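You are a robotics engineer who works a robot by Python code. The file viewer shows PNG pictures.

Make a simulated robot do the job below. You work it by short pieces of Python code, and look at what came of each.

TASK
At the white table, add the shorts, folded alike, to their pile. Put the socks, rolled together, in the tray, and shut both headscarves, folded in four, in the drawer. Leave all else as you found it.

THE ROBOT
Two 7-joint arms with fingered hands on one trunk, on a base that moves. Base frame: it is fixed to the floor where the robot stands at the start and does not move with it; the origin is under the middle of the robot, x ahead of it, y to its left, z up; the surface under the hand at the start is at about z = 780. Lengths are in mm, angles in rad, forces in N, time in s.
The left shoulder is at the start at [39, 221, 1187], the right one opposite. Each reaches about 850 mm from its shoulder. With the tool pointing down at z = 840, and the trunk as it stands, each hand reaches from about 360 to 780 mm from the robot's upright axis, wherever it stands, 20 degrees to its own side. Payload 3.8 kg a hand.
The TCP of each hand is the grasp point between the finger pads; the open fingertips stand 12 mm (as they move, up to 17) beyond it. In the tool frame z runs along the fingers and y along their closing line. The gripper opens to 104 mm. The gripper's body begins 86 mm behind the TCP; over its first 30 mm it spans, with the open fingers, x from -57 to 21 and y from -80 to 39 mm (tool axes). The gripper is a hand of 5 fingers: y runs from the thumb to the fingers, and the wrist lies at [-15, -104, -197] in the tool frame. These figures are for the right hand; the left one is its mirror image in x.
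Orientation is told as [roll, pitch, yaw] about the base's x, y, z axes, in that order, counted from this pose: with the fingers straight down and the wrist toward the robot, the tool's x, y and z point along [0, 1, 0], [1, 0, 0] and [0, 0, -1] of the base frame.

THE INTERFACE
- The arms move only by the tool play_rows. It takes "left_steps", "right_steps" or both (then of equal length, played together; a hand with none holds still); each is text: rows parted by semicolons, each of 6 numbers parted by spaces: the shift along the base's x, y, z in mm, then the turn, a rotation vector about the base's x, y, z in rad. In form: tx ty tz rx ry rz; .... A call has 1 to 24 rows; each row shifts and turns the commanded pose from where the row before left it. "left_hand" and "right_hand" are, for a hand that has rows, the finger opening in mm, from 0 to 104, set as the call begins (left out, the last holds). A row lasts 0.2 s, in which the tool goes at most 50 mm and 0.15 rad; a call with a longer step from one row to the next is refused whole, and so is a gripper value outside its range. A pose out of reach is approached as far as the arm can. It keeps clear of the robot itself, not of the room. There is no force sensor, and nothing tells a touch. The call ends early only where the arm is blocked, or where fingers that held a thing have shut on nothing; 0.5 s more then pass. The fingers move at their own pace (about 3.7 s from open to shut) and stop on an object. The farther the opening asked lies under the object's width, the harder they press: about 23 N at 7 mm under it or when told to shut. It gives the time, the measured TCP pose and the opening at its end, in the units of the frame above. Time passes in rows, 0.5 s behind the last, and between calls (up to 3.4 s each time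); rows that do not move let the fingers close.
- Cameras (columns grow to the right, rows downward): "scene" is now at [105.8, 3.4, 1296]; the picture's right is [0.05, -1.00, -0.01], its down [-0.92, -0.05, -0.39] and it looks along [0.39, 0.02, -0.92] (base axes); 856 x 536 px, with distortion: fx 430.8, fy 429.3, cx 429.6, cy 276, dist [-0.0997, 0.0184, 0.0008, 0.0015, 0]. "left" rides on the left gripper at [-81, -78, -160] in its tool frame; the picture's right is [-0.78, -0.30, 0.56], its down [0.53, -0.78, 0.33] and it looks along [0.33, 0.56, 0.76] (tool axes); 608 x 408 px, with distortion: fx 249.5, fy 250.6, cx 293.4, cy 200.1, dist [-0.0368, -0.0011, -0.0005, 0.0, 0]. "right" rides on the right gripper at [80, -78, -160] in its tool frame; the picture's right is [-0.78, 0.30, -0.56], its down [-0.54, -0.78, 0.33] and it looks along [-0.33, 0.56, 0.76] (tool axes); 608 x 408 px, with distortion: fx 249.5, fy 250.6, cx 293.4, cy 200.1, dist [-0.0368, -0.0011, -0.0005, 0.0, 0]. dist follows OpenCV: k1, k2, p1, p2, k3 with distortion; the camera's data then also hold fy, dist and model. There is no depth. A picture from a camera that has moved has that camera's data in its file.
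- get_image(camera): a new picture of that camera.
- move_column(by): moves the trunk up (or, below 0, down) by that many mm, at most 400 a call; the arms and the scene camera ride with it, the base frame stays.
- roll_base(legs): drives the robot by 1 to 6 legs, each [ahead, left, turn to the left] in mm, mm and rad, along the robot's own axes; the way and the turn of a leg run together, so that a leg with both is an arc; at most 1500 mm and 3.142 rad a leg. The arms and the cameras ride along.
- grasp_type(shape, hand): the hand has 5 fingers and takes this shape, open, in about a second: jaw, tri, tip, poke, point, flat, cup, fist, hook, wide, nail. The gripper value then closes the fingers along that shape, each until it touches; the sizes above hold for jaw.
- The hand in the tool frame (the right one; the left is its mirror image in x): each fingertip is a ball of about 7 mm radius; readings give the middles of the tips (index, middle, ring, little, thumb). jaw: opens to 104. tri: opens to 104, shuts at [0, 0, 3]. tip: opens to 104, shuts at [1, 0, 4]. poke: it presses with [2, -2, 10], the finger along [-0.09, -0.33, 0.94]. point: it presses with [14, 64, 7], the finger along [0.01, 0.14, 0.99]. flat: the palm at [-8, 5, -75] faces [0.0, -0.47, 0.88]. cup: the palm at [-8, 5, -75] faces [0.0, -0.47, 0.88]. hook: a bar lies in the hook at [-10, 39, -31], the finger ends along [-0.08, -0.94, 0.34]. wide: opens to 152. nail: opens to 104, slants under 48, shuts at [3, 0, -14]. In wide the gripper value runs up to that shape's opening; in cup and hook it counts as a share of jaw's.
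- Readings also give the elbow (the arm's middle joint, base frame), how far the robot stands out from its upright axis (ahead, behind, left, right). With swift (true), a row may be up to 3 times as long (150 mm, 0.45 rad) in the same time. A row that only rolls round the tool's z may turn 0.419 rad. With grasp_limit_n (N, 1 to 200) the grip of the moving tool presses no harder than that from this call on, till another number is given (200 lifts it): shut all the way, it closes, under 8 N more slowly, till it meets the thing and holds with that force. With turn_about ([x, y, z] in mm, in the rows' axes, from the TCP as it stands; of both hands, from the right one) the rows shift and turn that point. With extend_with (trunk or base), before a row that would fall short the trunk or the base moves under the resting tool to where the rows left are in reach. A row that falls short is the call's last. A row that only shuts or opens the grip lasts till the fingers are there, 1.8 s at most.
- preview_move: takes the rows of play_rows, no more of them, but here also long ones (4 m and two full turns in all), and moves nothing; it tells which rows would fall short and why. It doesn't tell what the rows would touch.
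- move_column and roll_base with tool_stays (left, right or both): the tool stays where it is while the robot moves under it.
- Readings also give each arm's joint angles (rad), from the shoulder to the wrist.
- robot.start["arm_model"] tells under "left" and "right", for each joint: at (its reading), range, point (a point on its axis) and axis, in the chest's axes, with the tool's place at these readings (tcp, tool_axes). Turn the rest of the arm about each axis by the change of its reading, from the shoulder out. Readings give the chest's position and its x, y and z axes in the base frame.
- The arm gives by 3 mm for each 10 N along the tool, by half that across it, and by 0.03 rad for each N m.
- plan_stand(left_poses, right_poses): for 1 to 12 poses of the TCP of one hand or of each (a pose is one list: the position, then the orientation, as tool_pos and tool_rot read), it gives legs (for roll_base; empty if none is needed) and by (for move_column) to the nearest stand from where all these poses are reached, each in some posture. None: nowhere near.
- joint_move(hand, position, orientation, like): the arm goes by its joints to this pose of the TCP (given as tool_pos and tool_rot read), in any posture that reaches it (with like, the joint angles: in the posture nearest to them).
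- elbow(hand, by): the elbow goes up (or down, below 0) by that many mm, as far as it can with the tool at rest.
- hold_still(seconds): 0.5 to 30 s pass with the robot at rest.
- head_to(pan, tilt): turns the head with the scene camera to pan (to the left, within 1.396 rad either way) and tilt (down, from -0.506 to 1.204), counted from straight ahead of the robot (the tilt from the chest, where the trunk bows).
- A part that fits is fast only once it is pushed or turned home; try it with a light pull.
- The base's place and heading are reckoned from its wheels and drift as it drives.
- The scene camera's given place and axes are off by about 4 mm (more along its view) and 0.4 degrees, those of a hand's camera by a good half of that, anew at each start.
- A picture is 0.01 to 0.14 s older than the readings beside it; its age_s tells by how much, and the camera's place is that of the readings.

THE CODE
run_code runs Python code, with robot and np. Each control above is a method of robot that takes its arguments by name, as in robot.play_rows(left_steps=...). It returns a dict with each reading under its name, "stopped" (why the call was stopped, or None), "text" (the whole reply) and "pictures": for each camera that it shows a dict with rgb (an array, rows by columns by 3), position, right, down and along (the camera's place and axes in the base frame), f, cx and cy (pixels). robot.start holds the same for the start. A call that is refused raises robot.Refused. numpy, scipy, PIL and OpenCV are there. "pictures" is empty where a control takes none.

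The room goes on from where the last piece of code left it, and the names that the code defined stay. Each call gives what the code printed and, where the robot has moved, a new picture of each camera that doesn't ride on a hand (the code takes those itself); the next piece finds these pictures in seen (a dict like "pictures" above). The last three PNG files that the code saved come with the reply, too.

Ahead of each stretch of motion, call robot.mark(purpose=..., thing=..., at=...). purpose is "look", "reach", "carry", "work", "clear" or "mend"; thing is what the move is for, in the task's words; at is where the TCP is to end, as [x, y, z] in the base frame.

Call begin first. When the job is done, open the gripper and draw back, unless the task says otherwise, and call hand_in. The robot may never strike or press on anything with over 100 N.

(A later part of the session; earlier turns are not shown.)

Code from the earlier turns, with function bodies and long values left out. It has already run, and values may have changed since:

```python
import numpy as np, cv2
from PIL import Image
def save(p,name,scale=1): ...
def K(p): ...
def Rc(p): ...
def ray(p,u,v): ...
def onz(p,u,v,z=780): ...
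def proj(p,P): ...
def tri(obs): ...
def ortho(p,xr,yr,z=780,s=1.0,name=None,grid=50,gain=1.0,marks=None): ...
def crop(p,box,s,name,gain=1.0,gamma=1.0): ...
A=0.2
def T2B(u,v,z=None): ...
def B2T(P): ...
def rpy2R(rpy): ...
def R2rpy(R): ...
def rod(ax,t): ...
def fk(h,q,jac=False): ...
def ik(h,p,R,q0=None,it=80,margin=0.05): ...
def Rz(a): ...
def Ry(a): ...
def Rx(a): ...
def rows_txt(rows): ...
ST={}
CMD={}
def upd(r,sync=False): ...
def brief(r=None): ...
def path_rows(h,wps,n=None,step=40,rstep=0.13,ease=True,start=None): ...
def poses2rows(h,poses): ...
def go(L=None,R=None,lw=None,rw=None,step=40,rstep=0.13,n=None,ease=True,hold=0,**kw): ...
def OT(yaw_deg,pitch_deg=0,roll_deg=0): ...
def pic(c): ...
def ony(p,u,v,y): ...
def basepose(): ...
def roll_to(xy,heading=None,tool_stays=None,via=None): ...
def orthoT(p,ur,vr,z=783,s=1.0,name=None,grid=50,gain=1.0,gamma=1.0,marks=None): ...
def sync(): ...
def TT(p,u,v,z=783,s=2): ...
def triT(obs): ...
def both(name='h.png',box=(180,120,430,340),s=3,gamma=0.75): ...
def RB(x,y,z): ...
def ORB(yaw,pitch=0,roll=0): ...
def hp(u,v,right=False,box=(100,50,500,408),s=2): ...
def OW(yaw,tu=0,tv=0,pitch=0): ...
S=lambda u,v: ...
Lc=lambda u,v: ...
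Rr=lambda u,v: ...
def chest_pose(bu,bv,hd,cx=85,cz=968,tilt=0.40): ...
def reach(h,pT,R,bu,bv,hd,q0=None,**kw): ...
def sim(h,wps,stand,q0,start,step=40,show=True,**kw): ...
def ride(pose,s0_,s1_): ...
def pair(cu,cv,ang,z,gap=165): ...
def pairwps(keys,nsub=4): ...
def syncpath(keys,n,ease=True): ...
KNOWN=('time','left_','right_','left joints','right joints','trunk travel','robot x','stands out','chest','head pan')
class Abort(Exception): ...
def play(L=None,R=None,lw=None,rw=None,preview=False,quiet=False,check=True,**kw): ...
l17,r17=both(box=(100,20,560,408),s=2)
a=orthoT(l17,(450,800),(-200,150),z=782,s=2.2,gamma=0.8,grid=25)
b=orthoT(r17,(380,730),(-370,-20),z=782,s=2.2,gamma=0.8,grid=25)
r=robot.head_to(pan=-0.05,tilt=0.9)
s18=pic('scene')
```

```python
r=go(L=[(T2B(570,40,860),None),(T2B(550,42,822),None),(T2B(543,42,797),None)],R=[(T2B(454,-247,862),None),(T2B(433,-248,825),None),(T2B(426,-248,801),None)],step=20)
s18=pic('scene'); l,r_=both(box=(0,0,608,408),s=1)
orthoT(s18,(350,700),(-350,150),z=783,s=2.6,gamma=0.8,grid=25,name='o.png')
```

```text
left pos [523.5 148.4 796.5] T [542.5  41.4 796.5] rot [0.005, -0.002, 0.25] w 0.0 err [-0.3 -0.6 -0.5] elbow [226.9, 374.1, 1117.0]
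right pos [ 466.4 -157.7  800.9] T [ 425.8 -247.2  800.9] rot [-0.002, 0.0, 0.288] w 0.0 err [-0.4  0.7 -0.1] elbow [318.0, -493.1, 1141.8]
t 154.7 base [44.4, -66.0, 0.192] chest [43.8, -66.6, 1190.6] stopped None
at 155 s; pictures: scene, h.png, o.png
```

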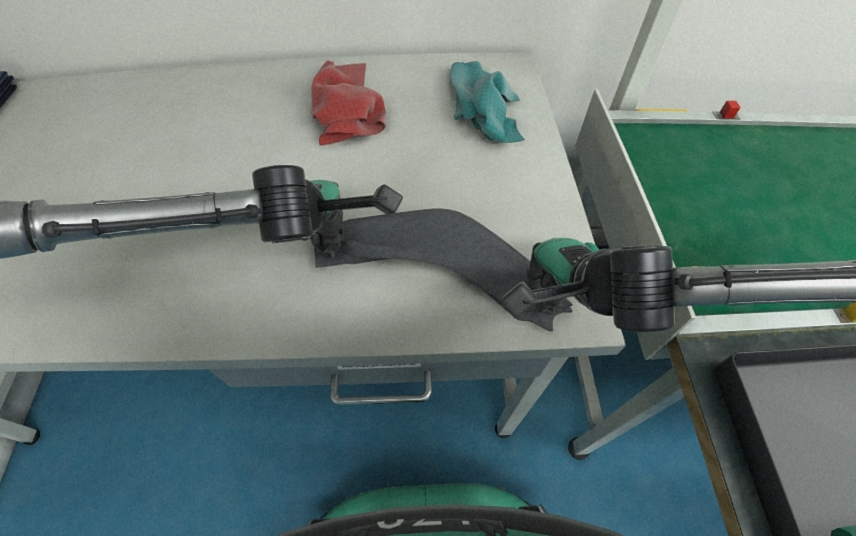

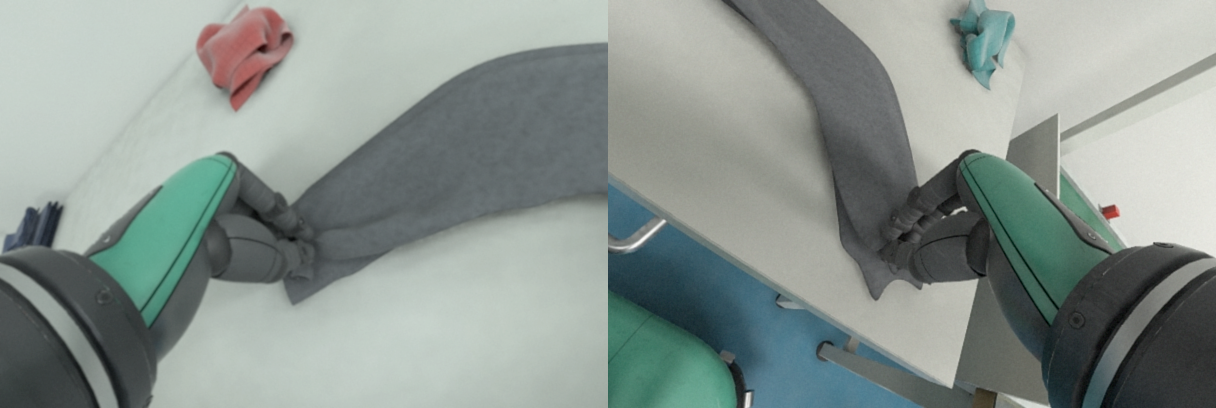

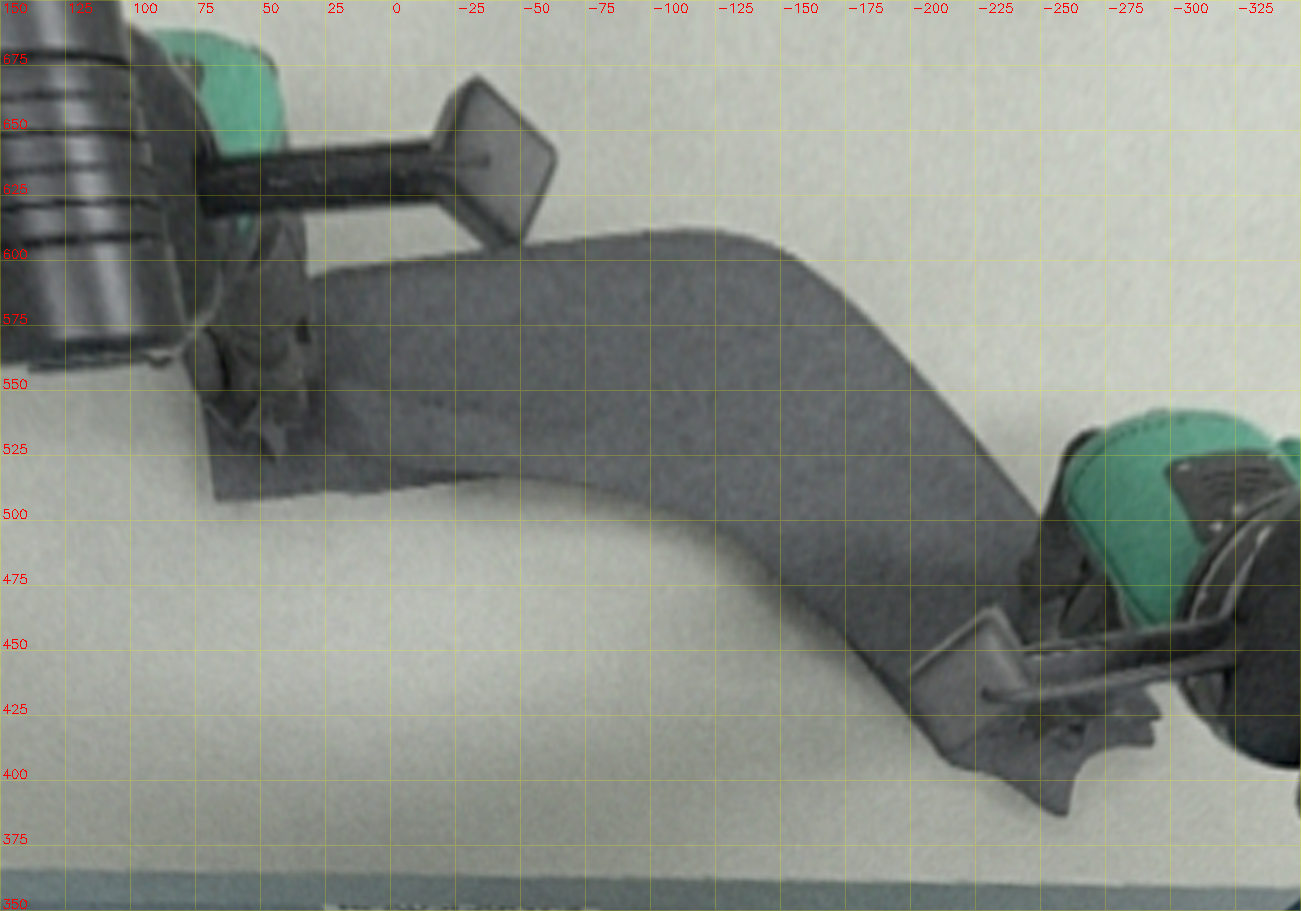

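```python
robot.mark(purpose='clear',thing='socks',at=list(T2B(430,-255,850)))
r=go(L=[(T2B(528,42,798),None)],R=[(T2B(413,-248,802),None)],lw=36,rw=40,n=6,ease=False,quiet=True)
r=go(L=[(T2B(526,45,825),None),(T2B(540,170,890),OT(-20))],R=[(T2B(412,-250,828),None),(T2B(420,-262,860),OT(41))],step=25)
s19=pic('scene'); l19,r19=both(box=(0,0,608,408),s=1)
a=orthoT(s19,(350,700),(-350,150),z=784,s=2.6,gamma=0.8,grid=25,name='o.png')
b=orthoT(r19,(350,650),(-350,-50),z=784,s=3,gamma=0.8,grid=25,name='o2.png')
```

```text
left pos [494.6 272.9 889.9] T [539.  169.2 889.9] rot [-0.005, 0.002, -0.149] w 36.4 err [-0.9 -1.  -0.1] elbow [107.8, 443.0, 1175.1]
right pos [ 464.  -172.9  860.6] T [ 420.4 -261.6  860.6] rot [0.0, -0.002, 0.914] w 38.1 err [0.3 0.4 0.6] elbow [264.0, -534.0, 1176.9]
t 158.5 base [44.3, -66.0, 0.192] chest [44.0, -66.5, 1189.9] stopped None
at 159 s; pictures: scene, h.png, o.png, o2.png
```

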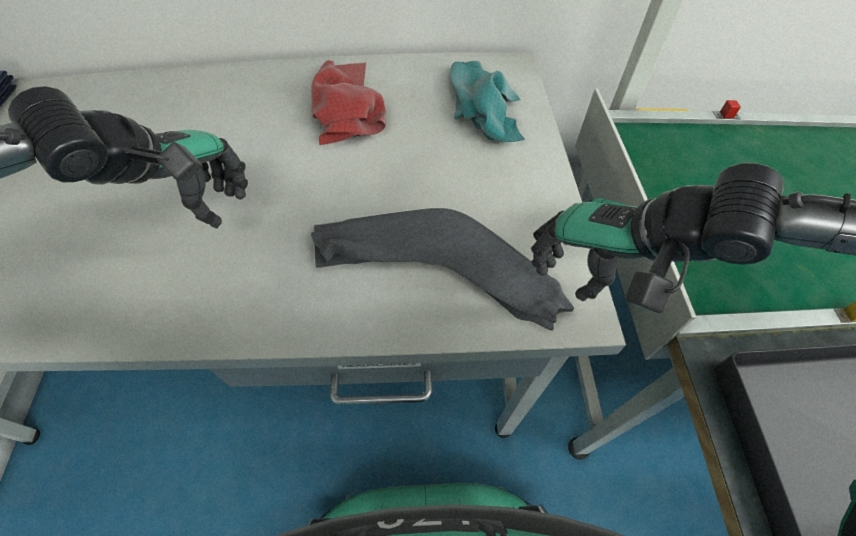

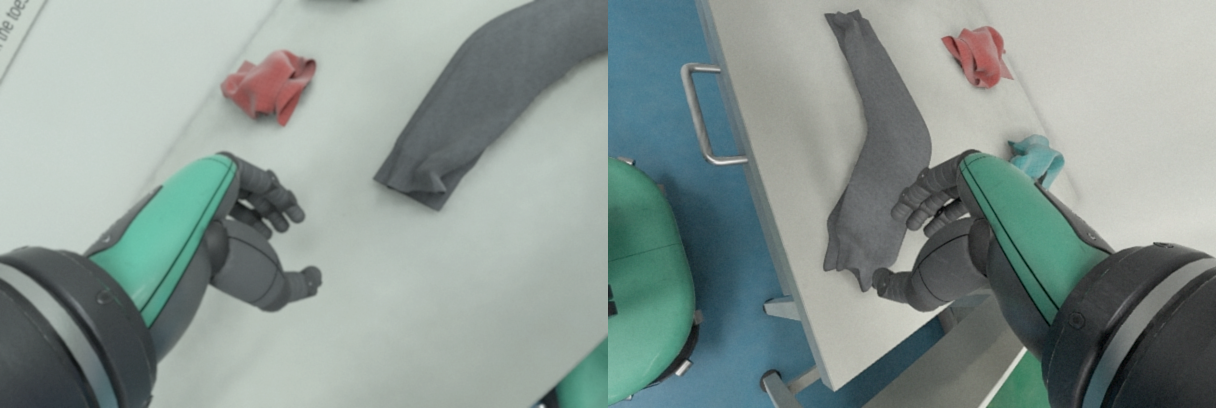

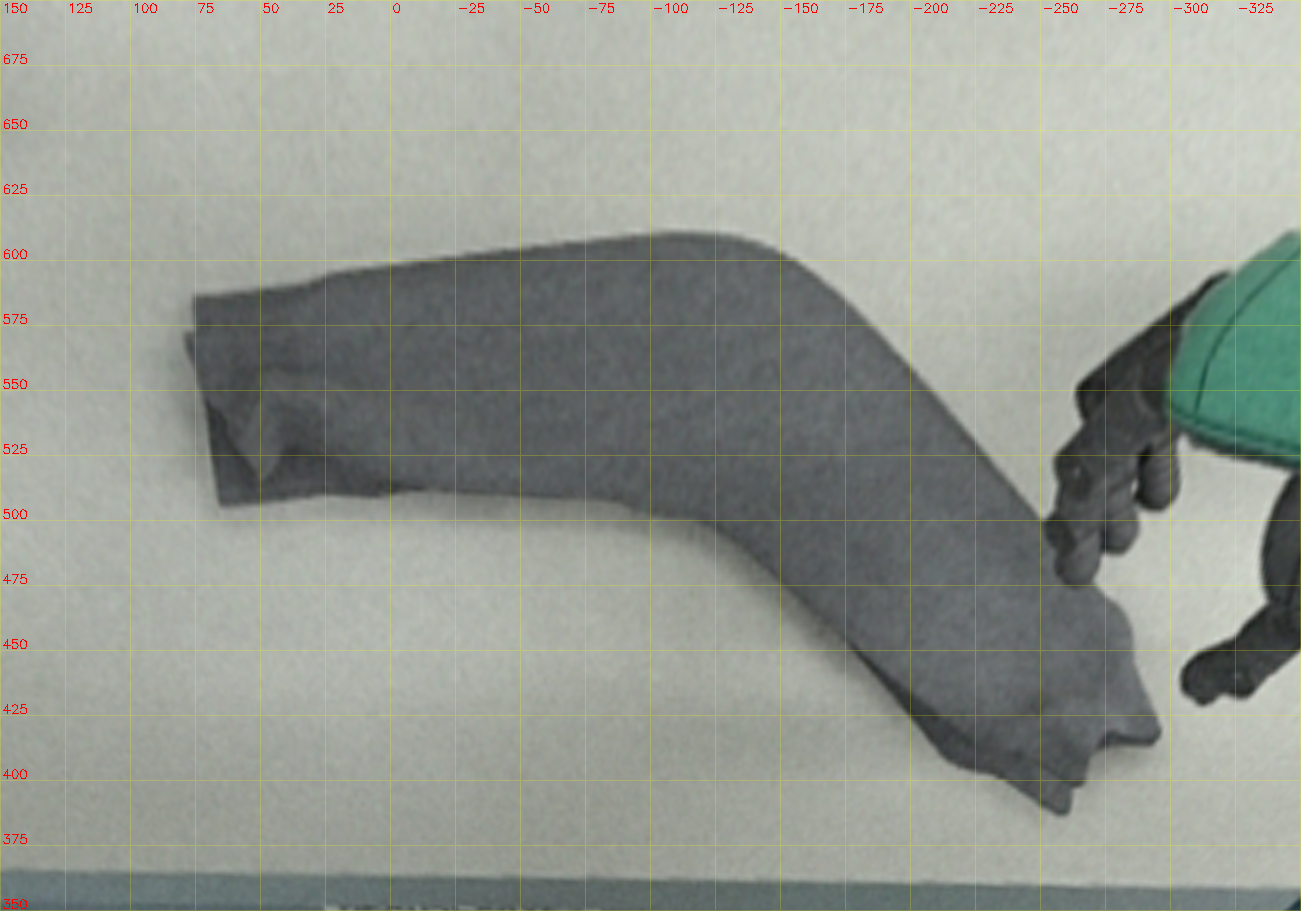

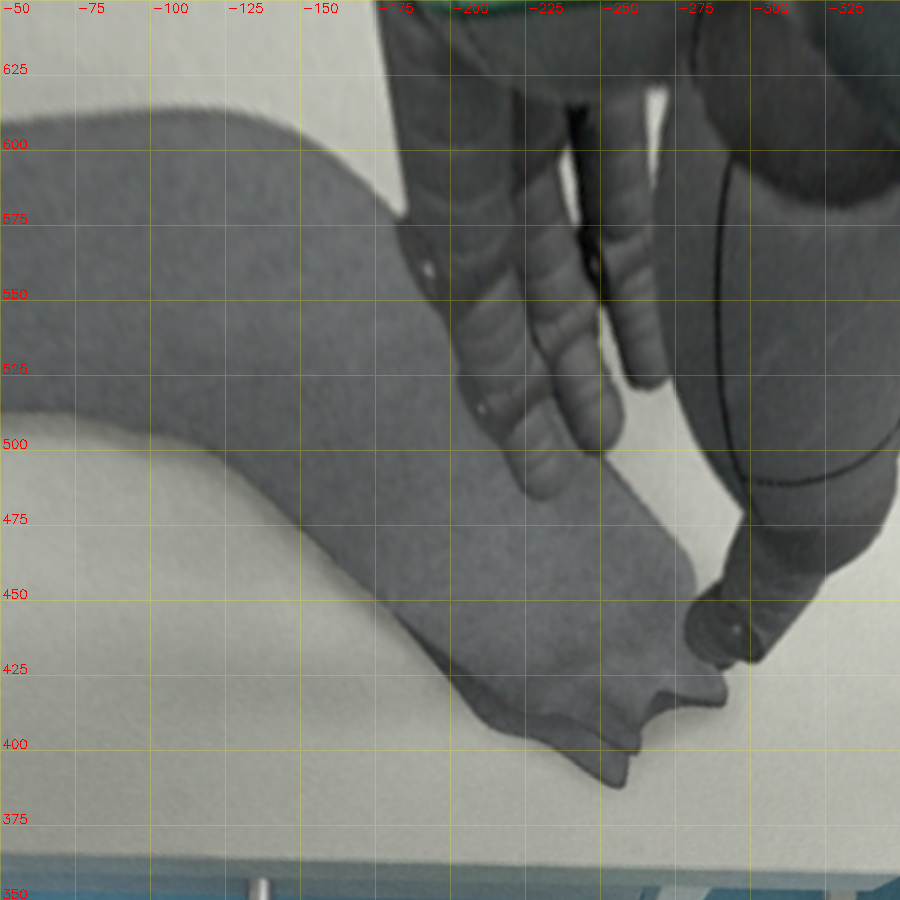

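```python
def along(o,ang,s,z,t=0):
    a=np.radians(ang); return T2B(o[0]+s*np.cos(a)-t*np.sin(a),o[1]+s*np.sin(a)+t*np.cos(a),z)
O=(414,-268)
robot.mark(purpose='reach',thing='socks',at=list(along(O,43,10,791)))
r=go(R=[(along(O,43,9,820),OT(43,8)),(along(O,43,9,791),None)],rw=32,step=18)
r20=pic('right'); crop(r20,(190,150,400,340),5,'c1.png',gain=1.2,gamma=0.75)
print(ST['right_fingertips'])
```

```text
left pos [493.  272.3 890.3] T [537.3 168.9 890.3] rot [-0.004, 0.002, -0.147] w 36.4 err [-2.5 -1.6  0.3] elbow [108.9, 443.0, 1175.0]
right pos [ 463.  -172.2  796.7] T [ 419.6 -260.8  796.7] rot [-0.003, -0.138, 0.949] w 31.8 err [-1.2  0.9  5.7] elbow [267.0, -530.9, 1154.0]
t 159.9 base [44.3, -66.0, 0.192] chest [42.0, -66.6, 1190.0] stopped None
[[6.0, 23.2, 4.1], [-10.9, 22.8, 3.3], [-26.8, 23.2, -0.4], [-42.1, 26.4, -12.2], [-1.3, -24.3, 4.3]]
at 160 s; pictures: scene, c1.png
```

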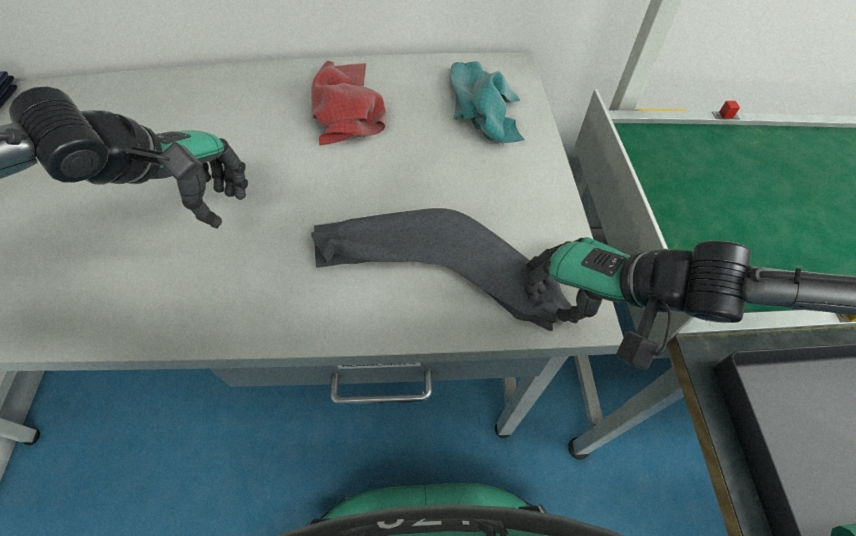

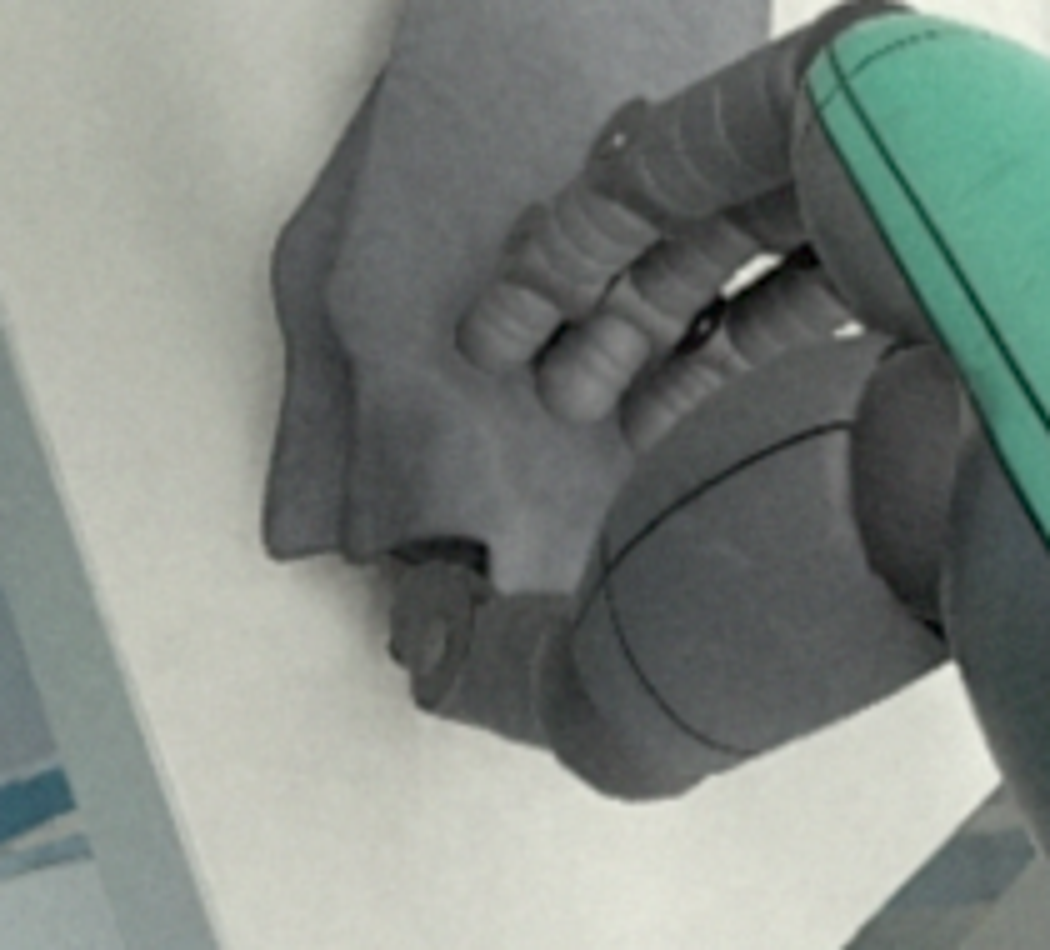

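```python
r=go(R=[(along(O,43,20,792),None)],rw=0,n=6,ease=False,hold=2)
print(ST['right_fingertips'])
robot.mark(purpose='work',thing='socks',at=list(along(O,43,92,806)))
r=go(R=[(along(O,43,26,812),OT(43,0)),(along(O,43,48,832),OT(43,-18))],step=15)
r20=pic('right'); crop(r20,(170,130,400,340),4.5,'c1.png',gain=1.2,gamma=0.75)
s20=pic('scene'); crop(s20,(470,220,640,350),6,'c2.png',gain=1.2,gamma=0.75)
l20=pic('left'); save(l20,'l.png',1.5)
```

```text
left pos [494.2 273.  889.8] T [538.6 169.4 889.8] rot [-0.004, 0.002, -0.147] w 36.4 err [-1.3 -0.9 -0.2] elbow [108.9, 443.0, 1175.0]
right pos [ 470.7 -162.6  796.3] T [ 429.  -252.9  796.3] rot [-0.003, -0.143, 0.949] w 0.0 err [0.1 1.5 4.3] elbow [278.9, -524.0, 1154.1]
t 162.0 base [44.4, -66.0, 0.194] chest [43.3, -66.4, 1189.4] stopped None
[[5.8, 2.3, 4.2], [-12.1, 1.0, 4.0], [-28.1, 0.2, 0.6], [-42.5, 1.1, -12.2], [-0.9, -9.9, 4.2]]
left pos [494.7 272.8 889.7] T [539.  169.1 889.7] rot [-0.004, 0.004, -0.147] w 36.4 err [-0.8 -1.1 -0.3] elbow [108.9, 443.0, 1175.0]
right pos [ 487.4 -140.9  833.5] T [ 449.7 -234.9  833.5] rot [0.002, 0.316, 0.948] w 0.0 err [0.5 0.5 1.5] elbow [358.1, -455.0, 1191.1]
t 163.6 base [44.3, -66.0, 0.192] chest [43.8, -66.7, 1190.1] stopped None
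at 165 s; pictures: scene, c1.png, c2.png, l.png
```

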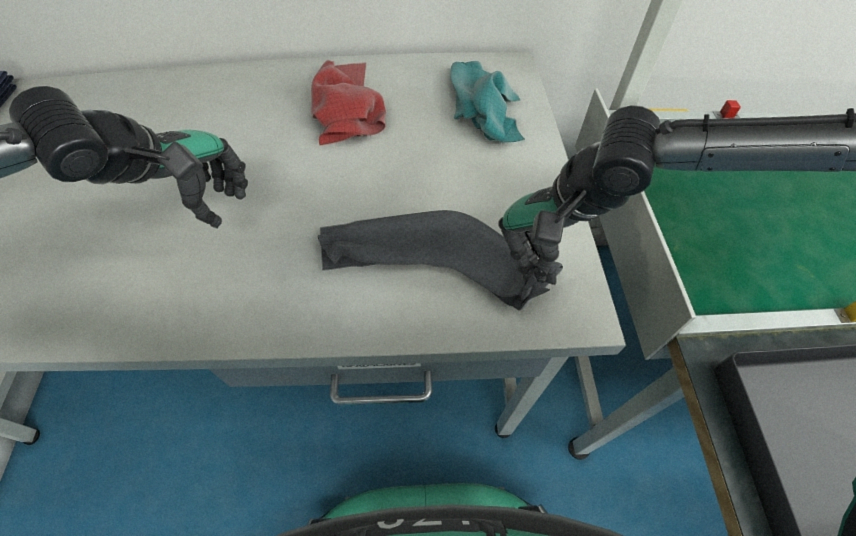

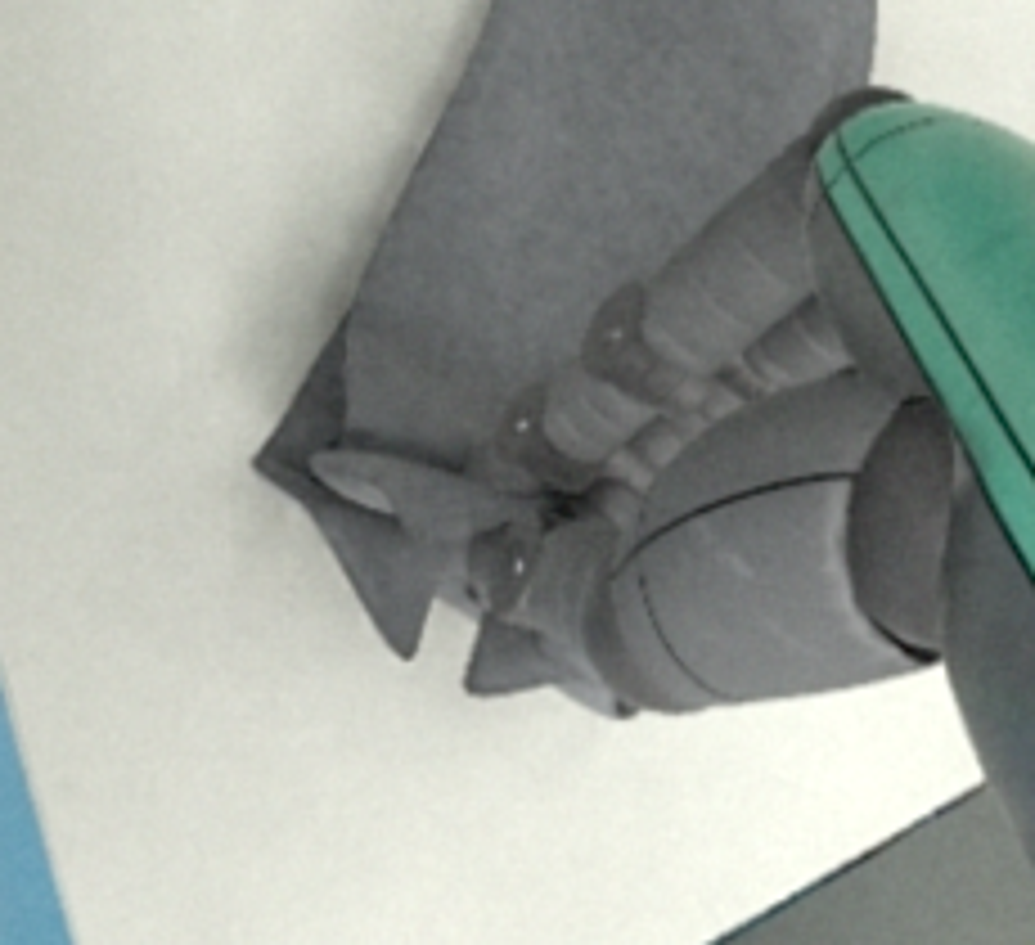

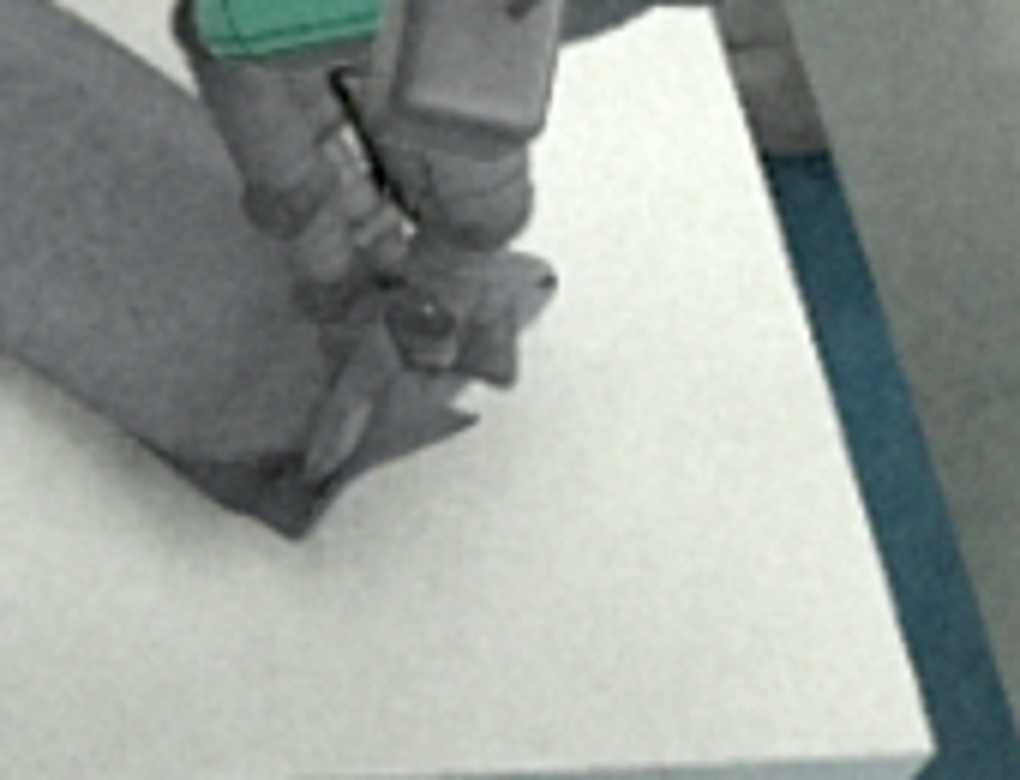

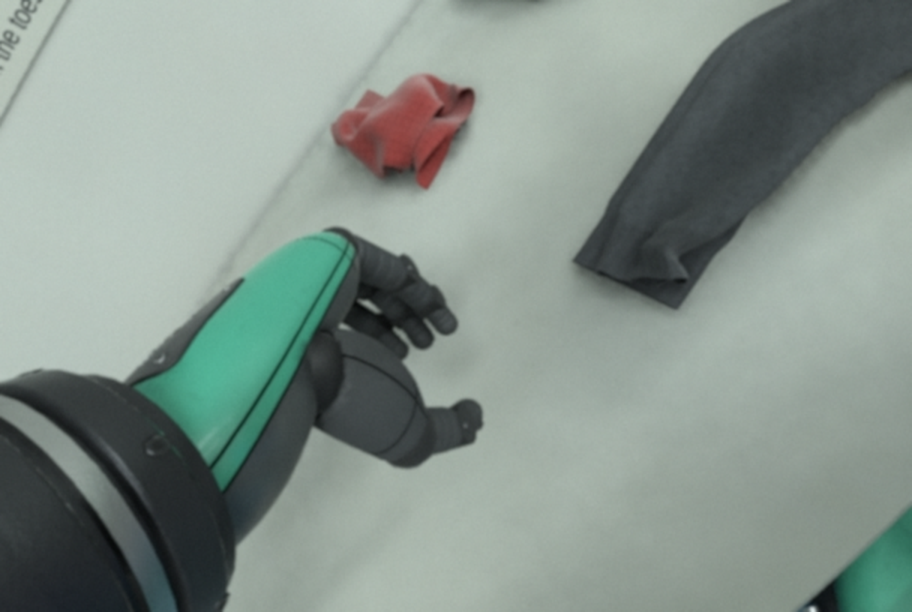

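```python
r=go(R=[(along(O,43,72,828),OT(43,-36)),(along(O,43,86,808),OT(43,-45))],step=15)
r20=pic('right'); crop(r20,(150,110,400,360),4,'c1.png',gain=1.2,gamma=0.75)
s20=pic('scene'); crop(s20,(440,200,610,330),6,'c2.png',gain=1.2,gamma=0.75)
```

```text
left pos [494.8 273.  889.5] T [539.2 169.3 889.5] rot [-0.004, 0.004, -0.147] w 36.4 err [-0.7 -0.9 -0.5] elbow [108.9, 443.0, 1175.0]
right pos [ 509.3 -110.5  809.5] T [ 477.2 -209.5  809.5] rot [-0.004, 0.787, 0.95] w 0.0 err [ 0.3 -0.1  1.5] elbow [415.0, -320.9, 1172.0]
t 170.3 base [44.3, -66.0, 0.192] chest [43.9, -66.5, 1190.2] stopped None
at 171 s; pictures: scene, c1.png, c2.png
```

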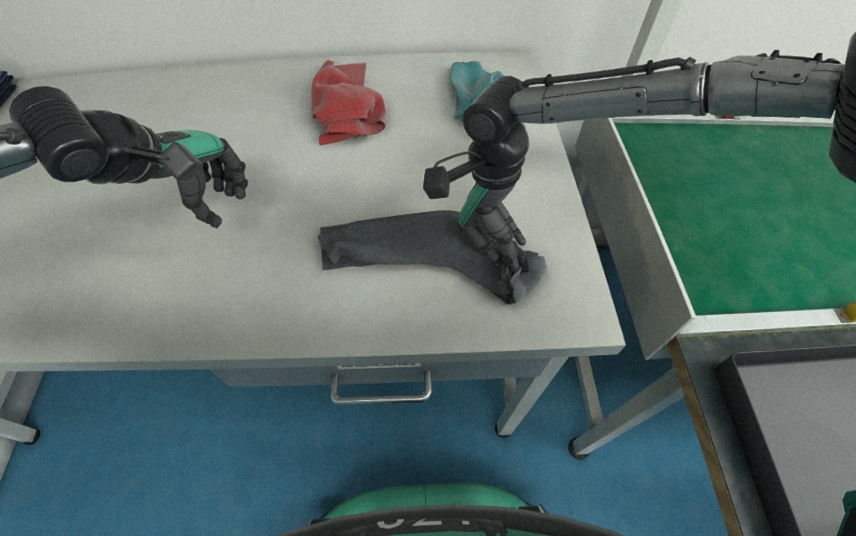

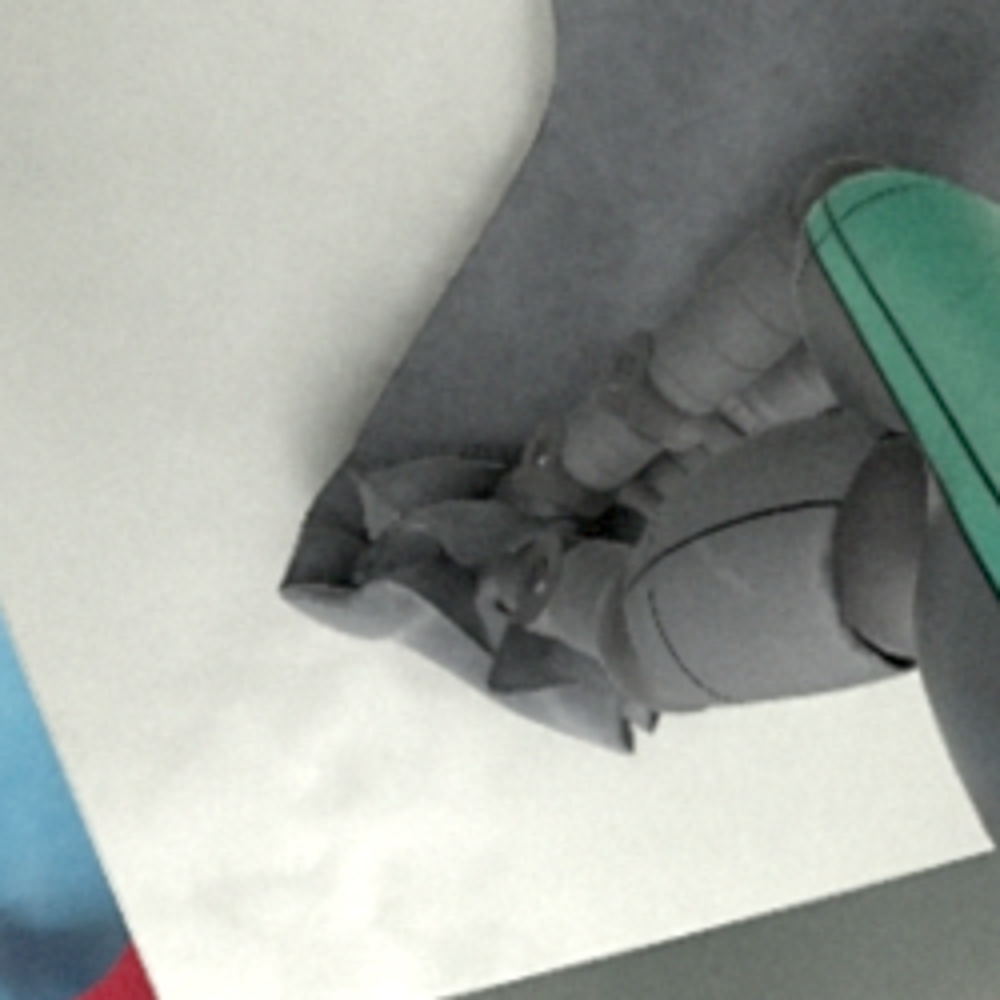

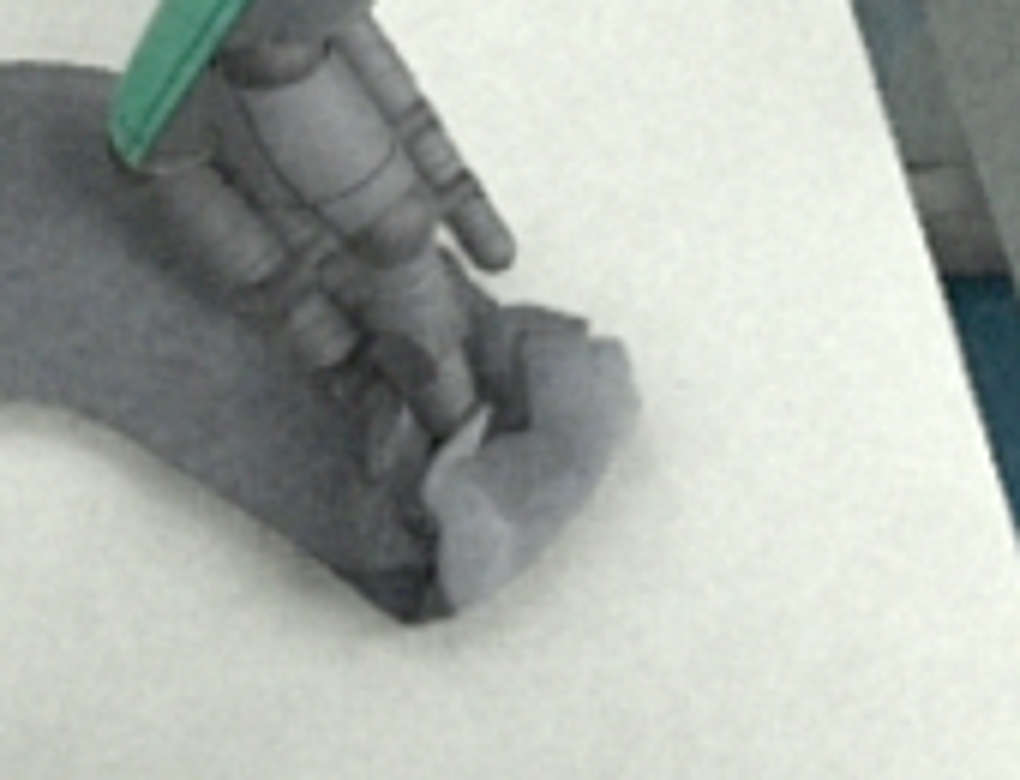

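```python
r=go(R=[(along(O,43,100,804),None)],step=8,quiet=True)
r=go(R=[(along(O,43,101,807),None)],rw=16,n=3,ease=False,quiet=True); print(ST['right_gripper_width'])
r=go(R=[(along(O,43,122,812),None),(along(O,43,132,835),OT(43,-35)),(along(O,43,80,865),OT(43,0))],step=20)
r21=pic('right'); crop(r21,(150,110,400,360),4,'c1.png',gain=1.2,gamma=0.75)
s21=pic('scene'); crop(s21,(440,200,610,330),6,'c2.png',gain=1.2,gamma=0.75)
```

```text
16.1
left pos [494.7 273.2 889.4] T [539.1 169.5 889.4] rot [-0.005, 0.004, -0.147] w 36.4 err [-0.8 -0.7 -0.6] elbow [108.9, 443.0, 1176.1]
right pos [ 506.2 -115.1  866.1] T [ 473.2 -213.4  866.1] rot [-0.004, -0.002, 0.95] w 15.7 err [0.7 0.2 1.1] elbow [328.9, -487.1, 1184.2]
t 175.4 base [44.3, -66.0, 0.194] chest [43.7, -66.3, 1190.8] stopped None
at 175 s; pictures: scene, c1.png, c2.png
```

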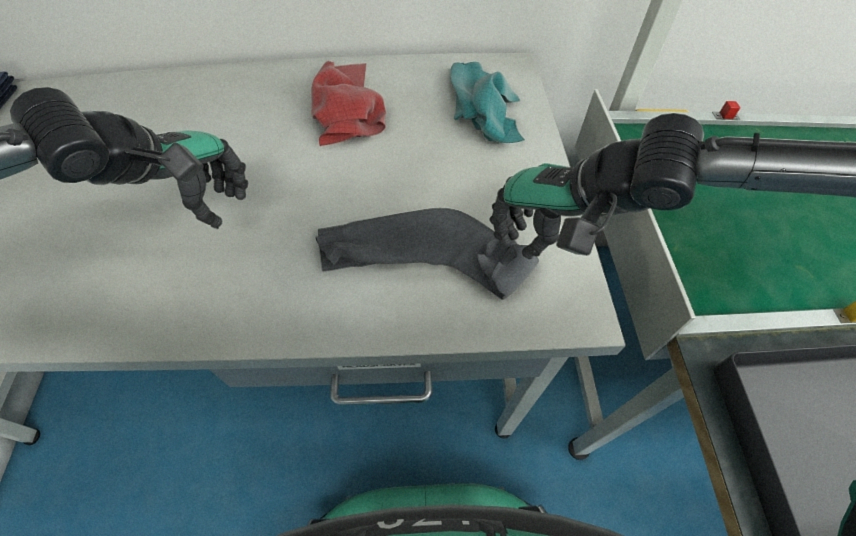

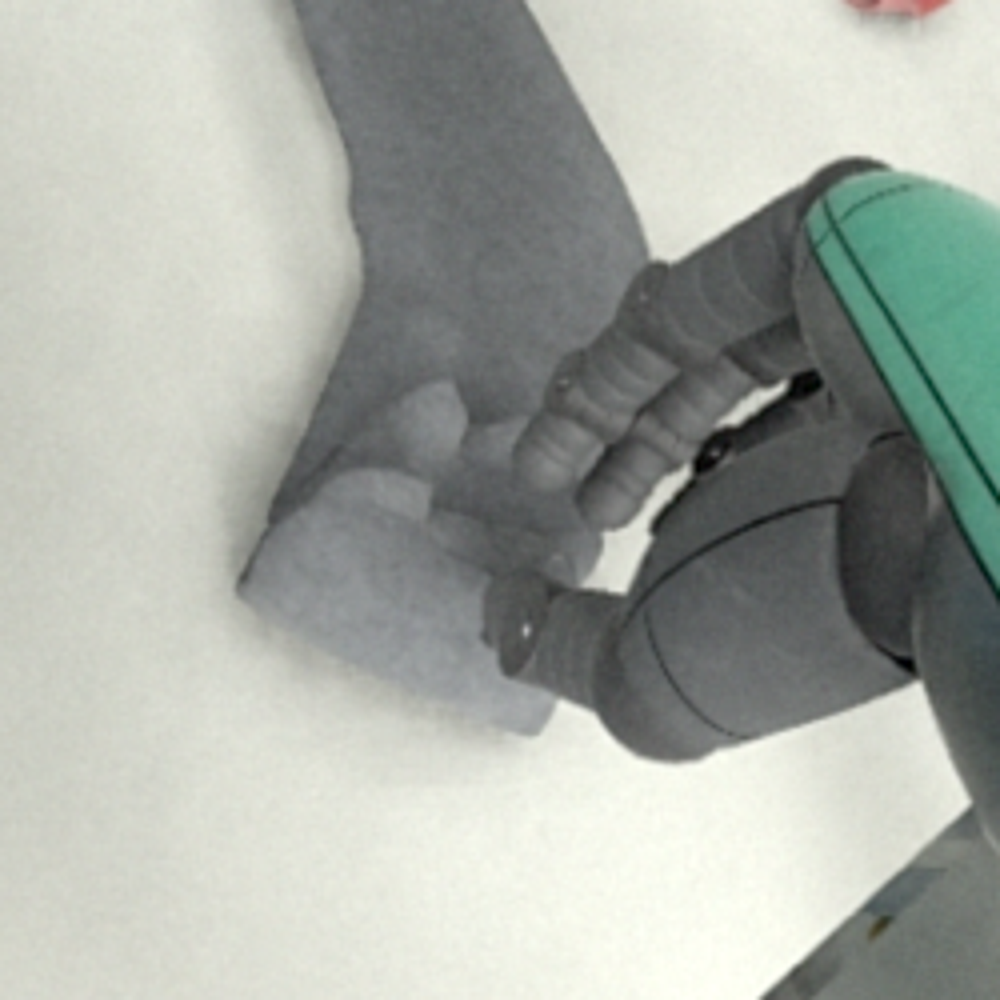

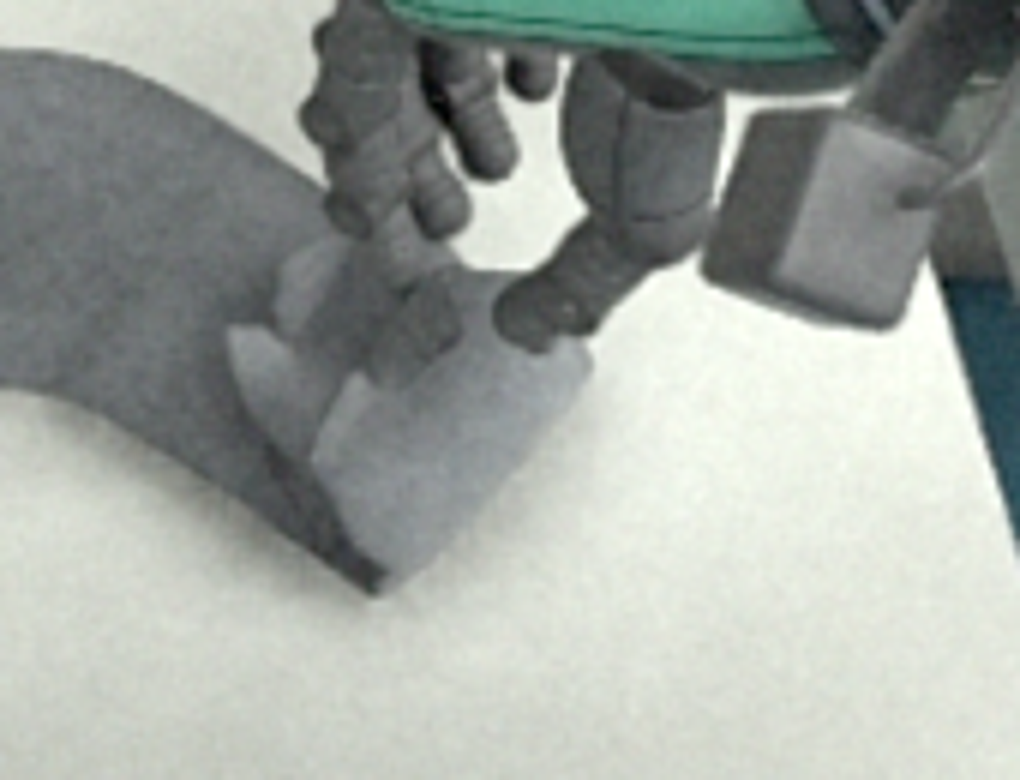

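```python
def two(sp,rp,ur,vr,z,s=3.2,name='o.png',gamma=0.75,marks=None,gain=1.15):
    a=orthoT(sp,ur,vr,z=z,s=s,gamma=gamma,grid=25,marks=marks,gain=gain); b=orthoT(rp,ur,vr,z=z,s=s,gamma=gamma,grid=25,marks=marks,gain=gain)
    Image.fromarray(np.hstack([a,b])).save(name)
two(s21,r21,(390,640),(-300,-50),792)
print(triT([(s21,440+380/6,200+595/6),(r21,150+240/4,110+592/4)]),triT([(s21,440+590/6,200+365/6),(r21,150+535/4,110+735/4)]))
print('tip',triT([(s21,440+230/6,200+327/6),(r21,150+450/4,110+382/4)]),triT([(s21,440+358/6,200+372/6),(r21,150+430/4,110+485/4)]))
```

```text
(array([ 437.5, -198.6,  788.4]), array([2., 2.])) (array([ 495.6, -258.8,  793.4]), array([1.5, 1.5]))
tip (array([ 492.6, -168.2,  819.7]), array([1.1, 1.1])) (array([ 468.1, -192.1,  835.3]), array([1.4, 1.4]))
at 175 s; pictures: o.png
```

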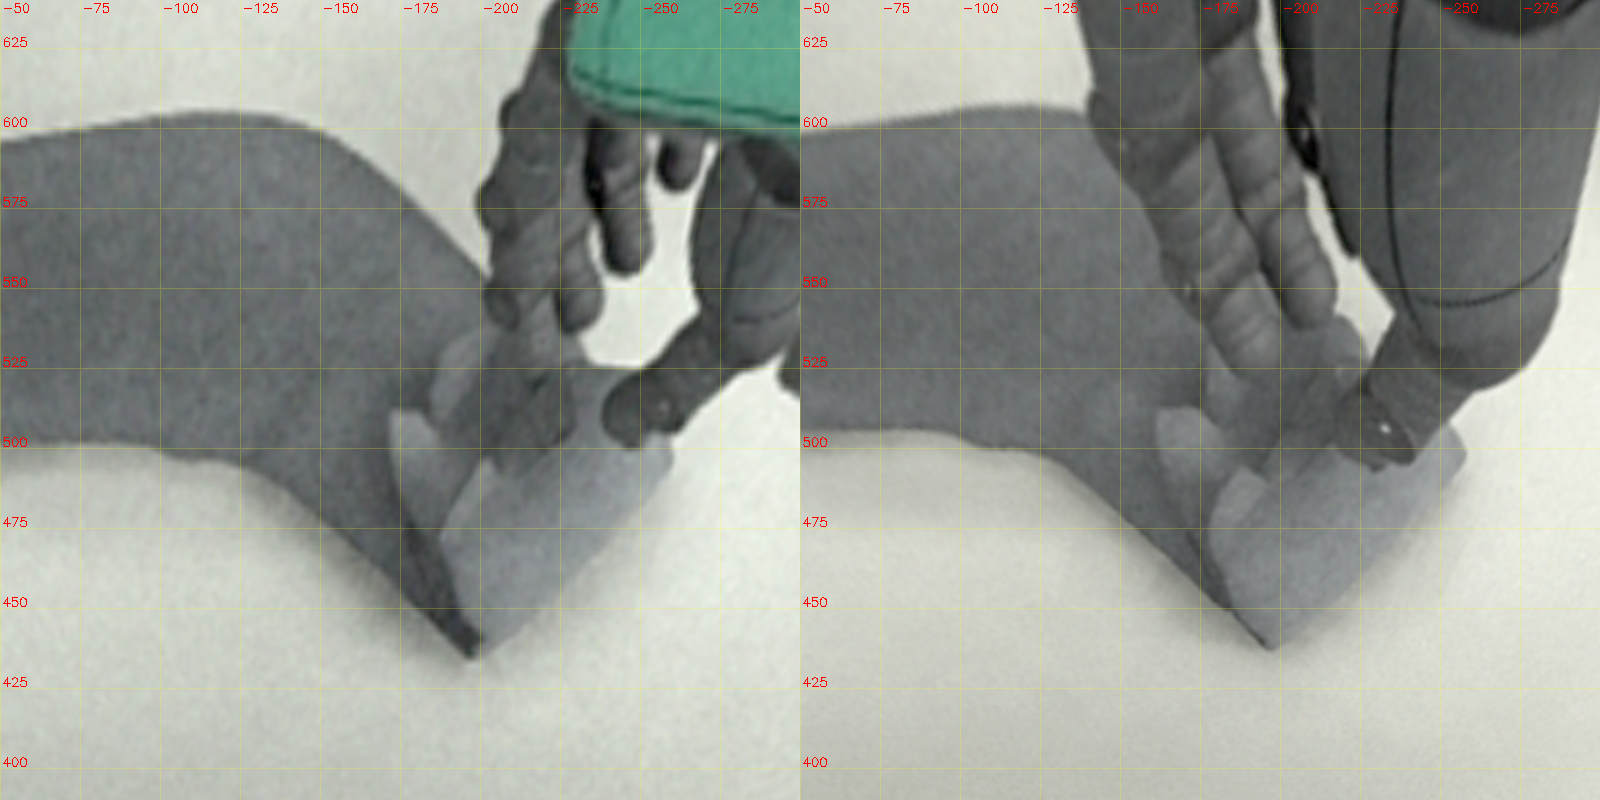

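```python
O2=(466.5,-228.5)
robot.mark(purpose='work',thing='socks',at=list(along(O2,48,92,815)))
r=go(R=[(along(O2,45,-25,852),OT(45,8)),(along(O2,45,-22,836),OT(45,10)),(along(O2,45,12,820),OT(45,13)),(along(O2,45,9,805),None),(along(O2,45,9,793.5),None)],rw=32,step=15)
r22=pic('right'); crop(r22,(170,130,400,340),4.5,'c1.png',gain=1.2,gamma=0.75)
s22=pic('scene'); crop(s22,(440,200,610,330),6,'c2.png',gain=1.2,gamma=0.75)
```

```text
left pos [494.1 272.9 889.7] T [538.5 169.3 889.7] rot [-0.004, 0.002, -0.147] w 36.4 err [-1.4 -1.  -0.3] elbow [108.9, 443.0, 1176.1]
right pos [ 507.4 -123.3  799. ] T [ 472.8 -221.6  799. ] rot [-0.003, -0.225, 0.984] w 32.2 err [-0.2  0.5  5.5] elbow [303.0, -503.1, 1133.0]
t 177.9 base [44.3, -66.0, 0.192] chest [43.0, -66.6, 1191.0] stopped None
at 178 s; pictures: scene, c1.png, c2.png
```

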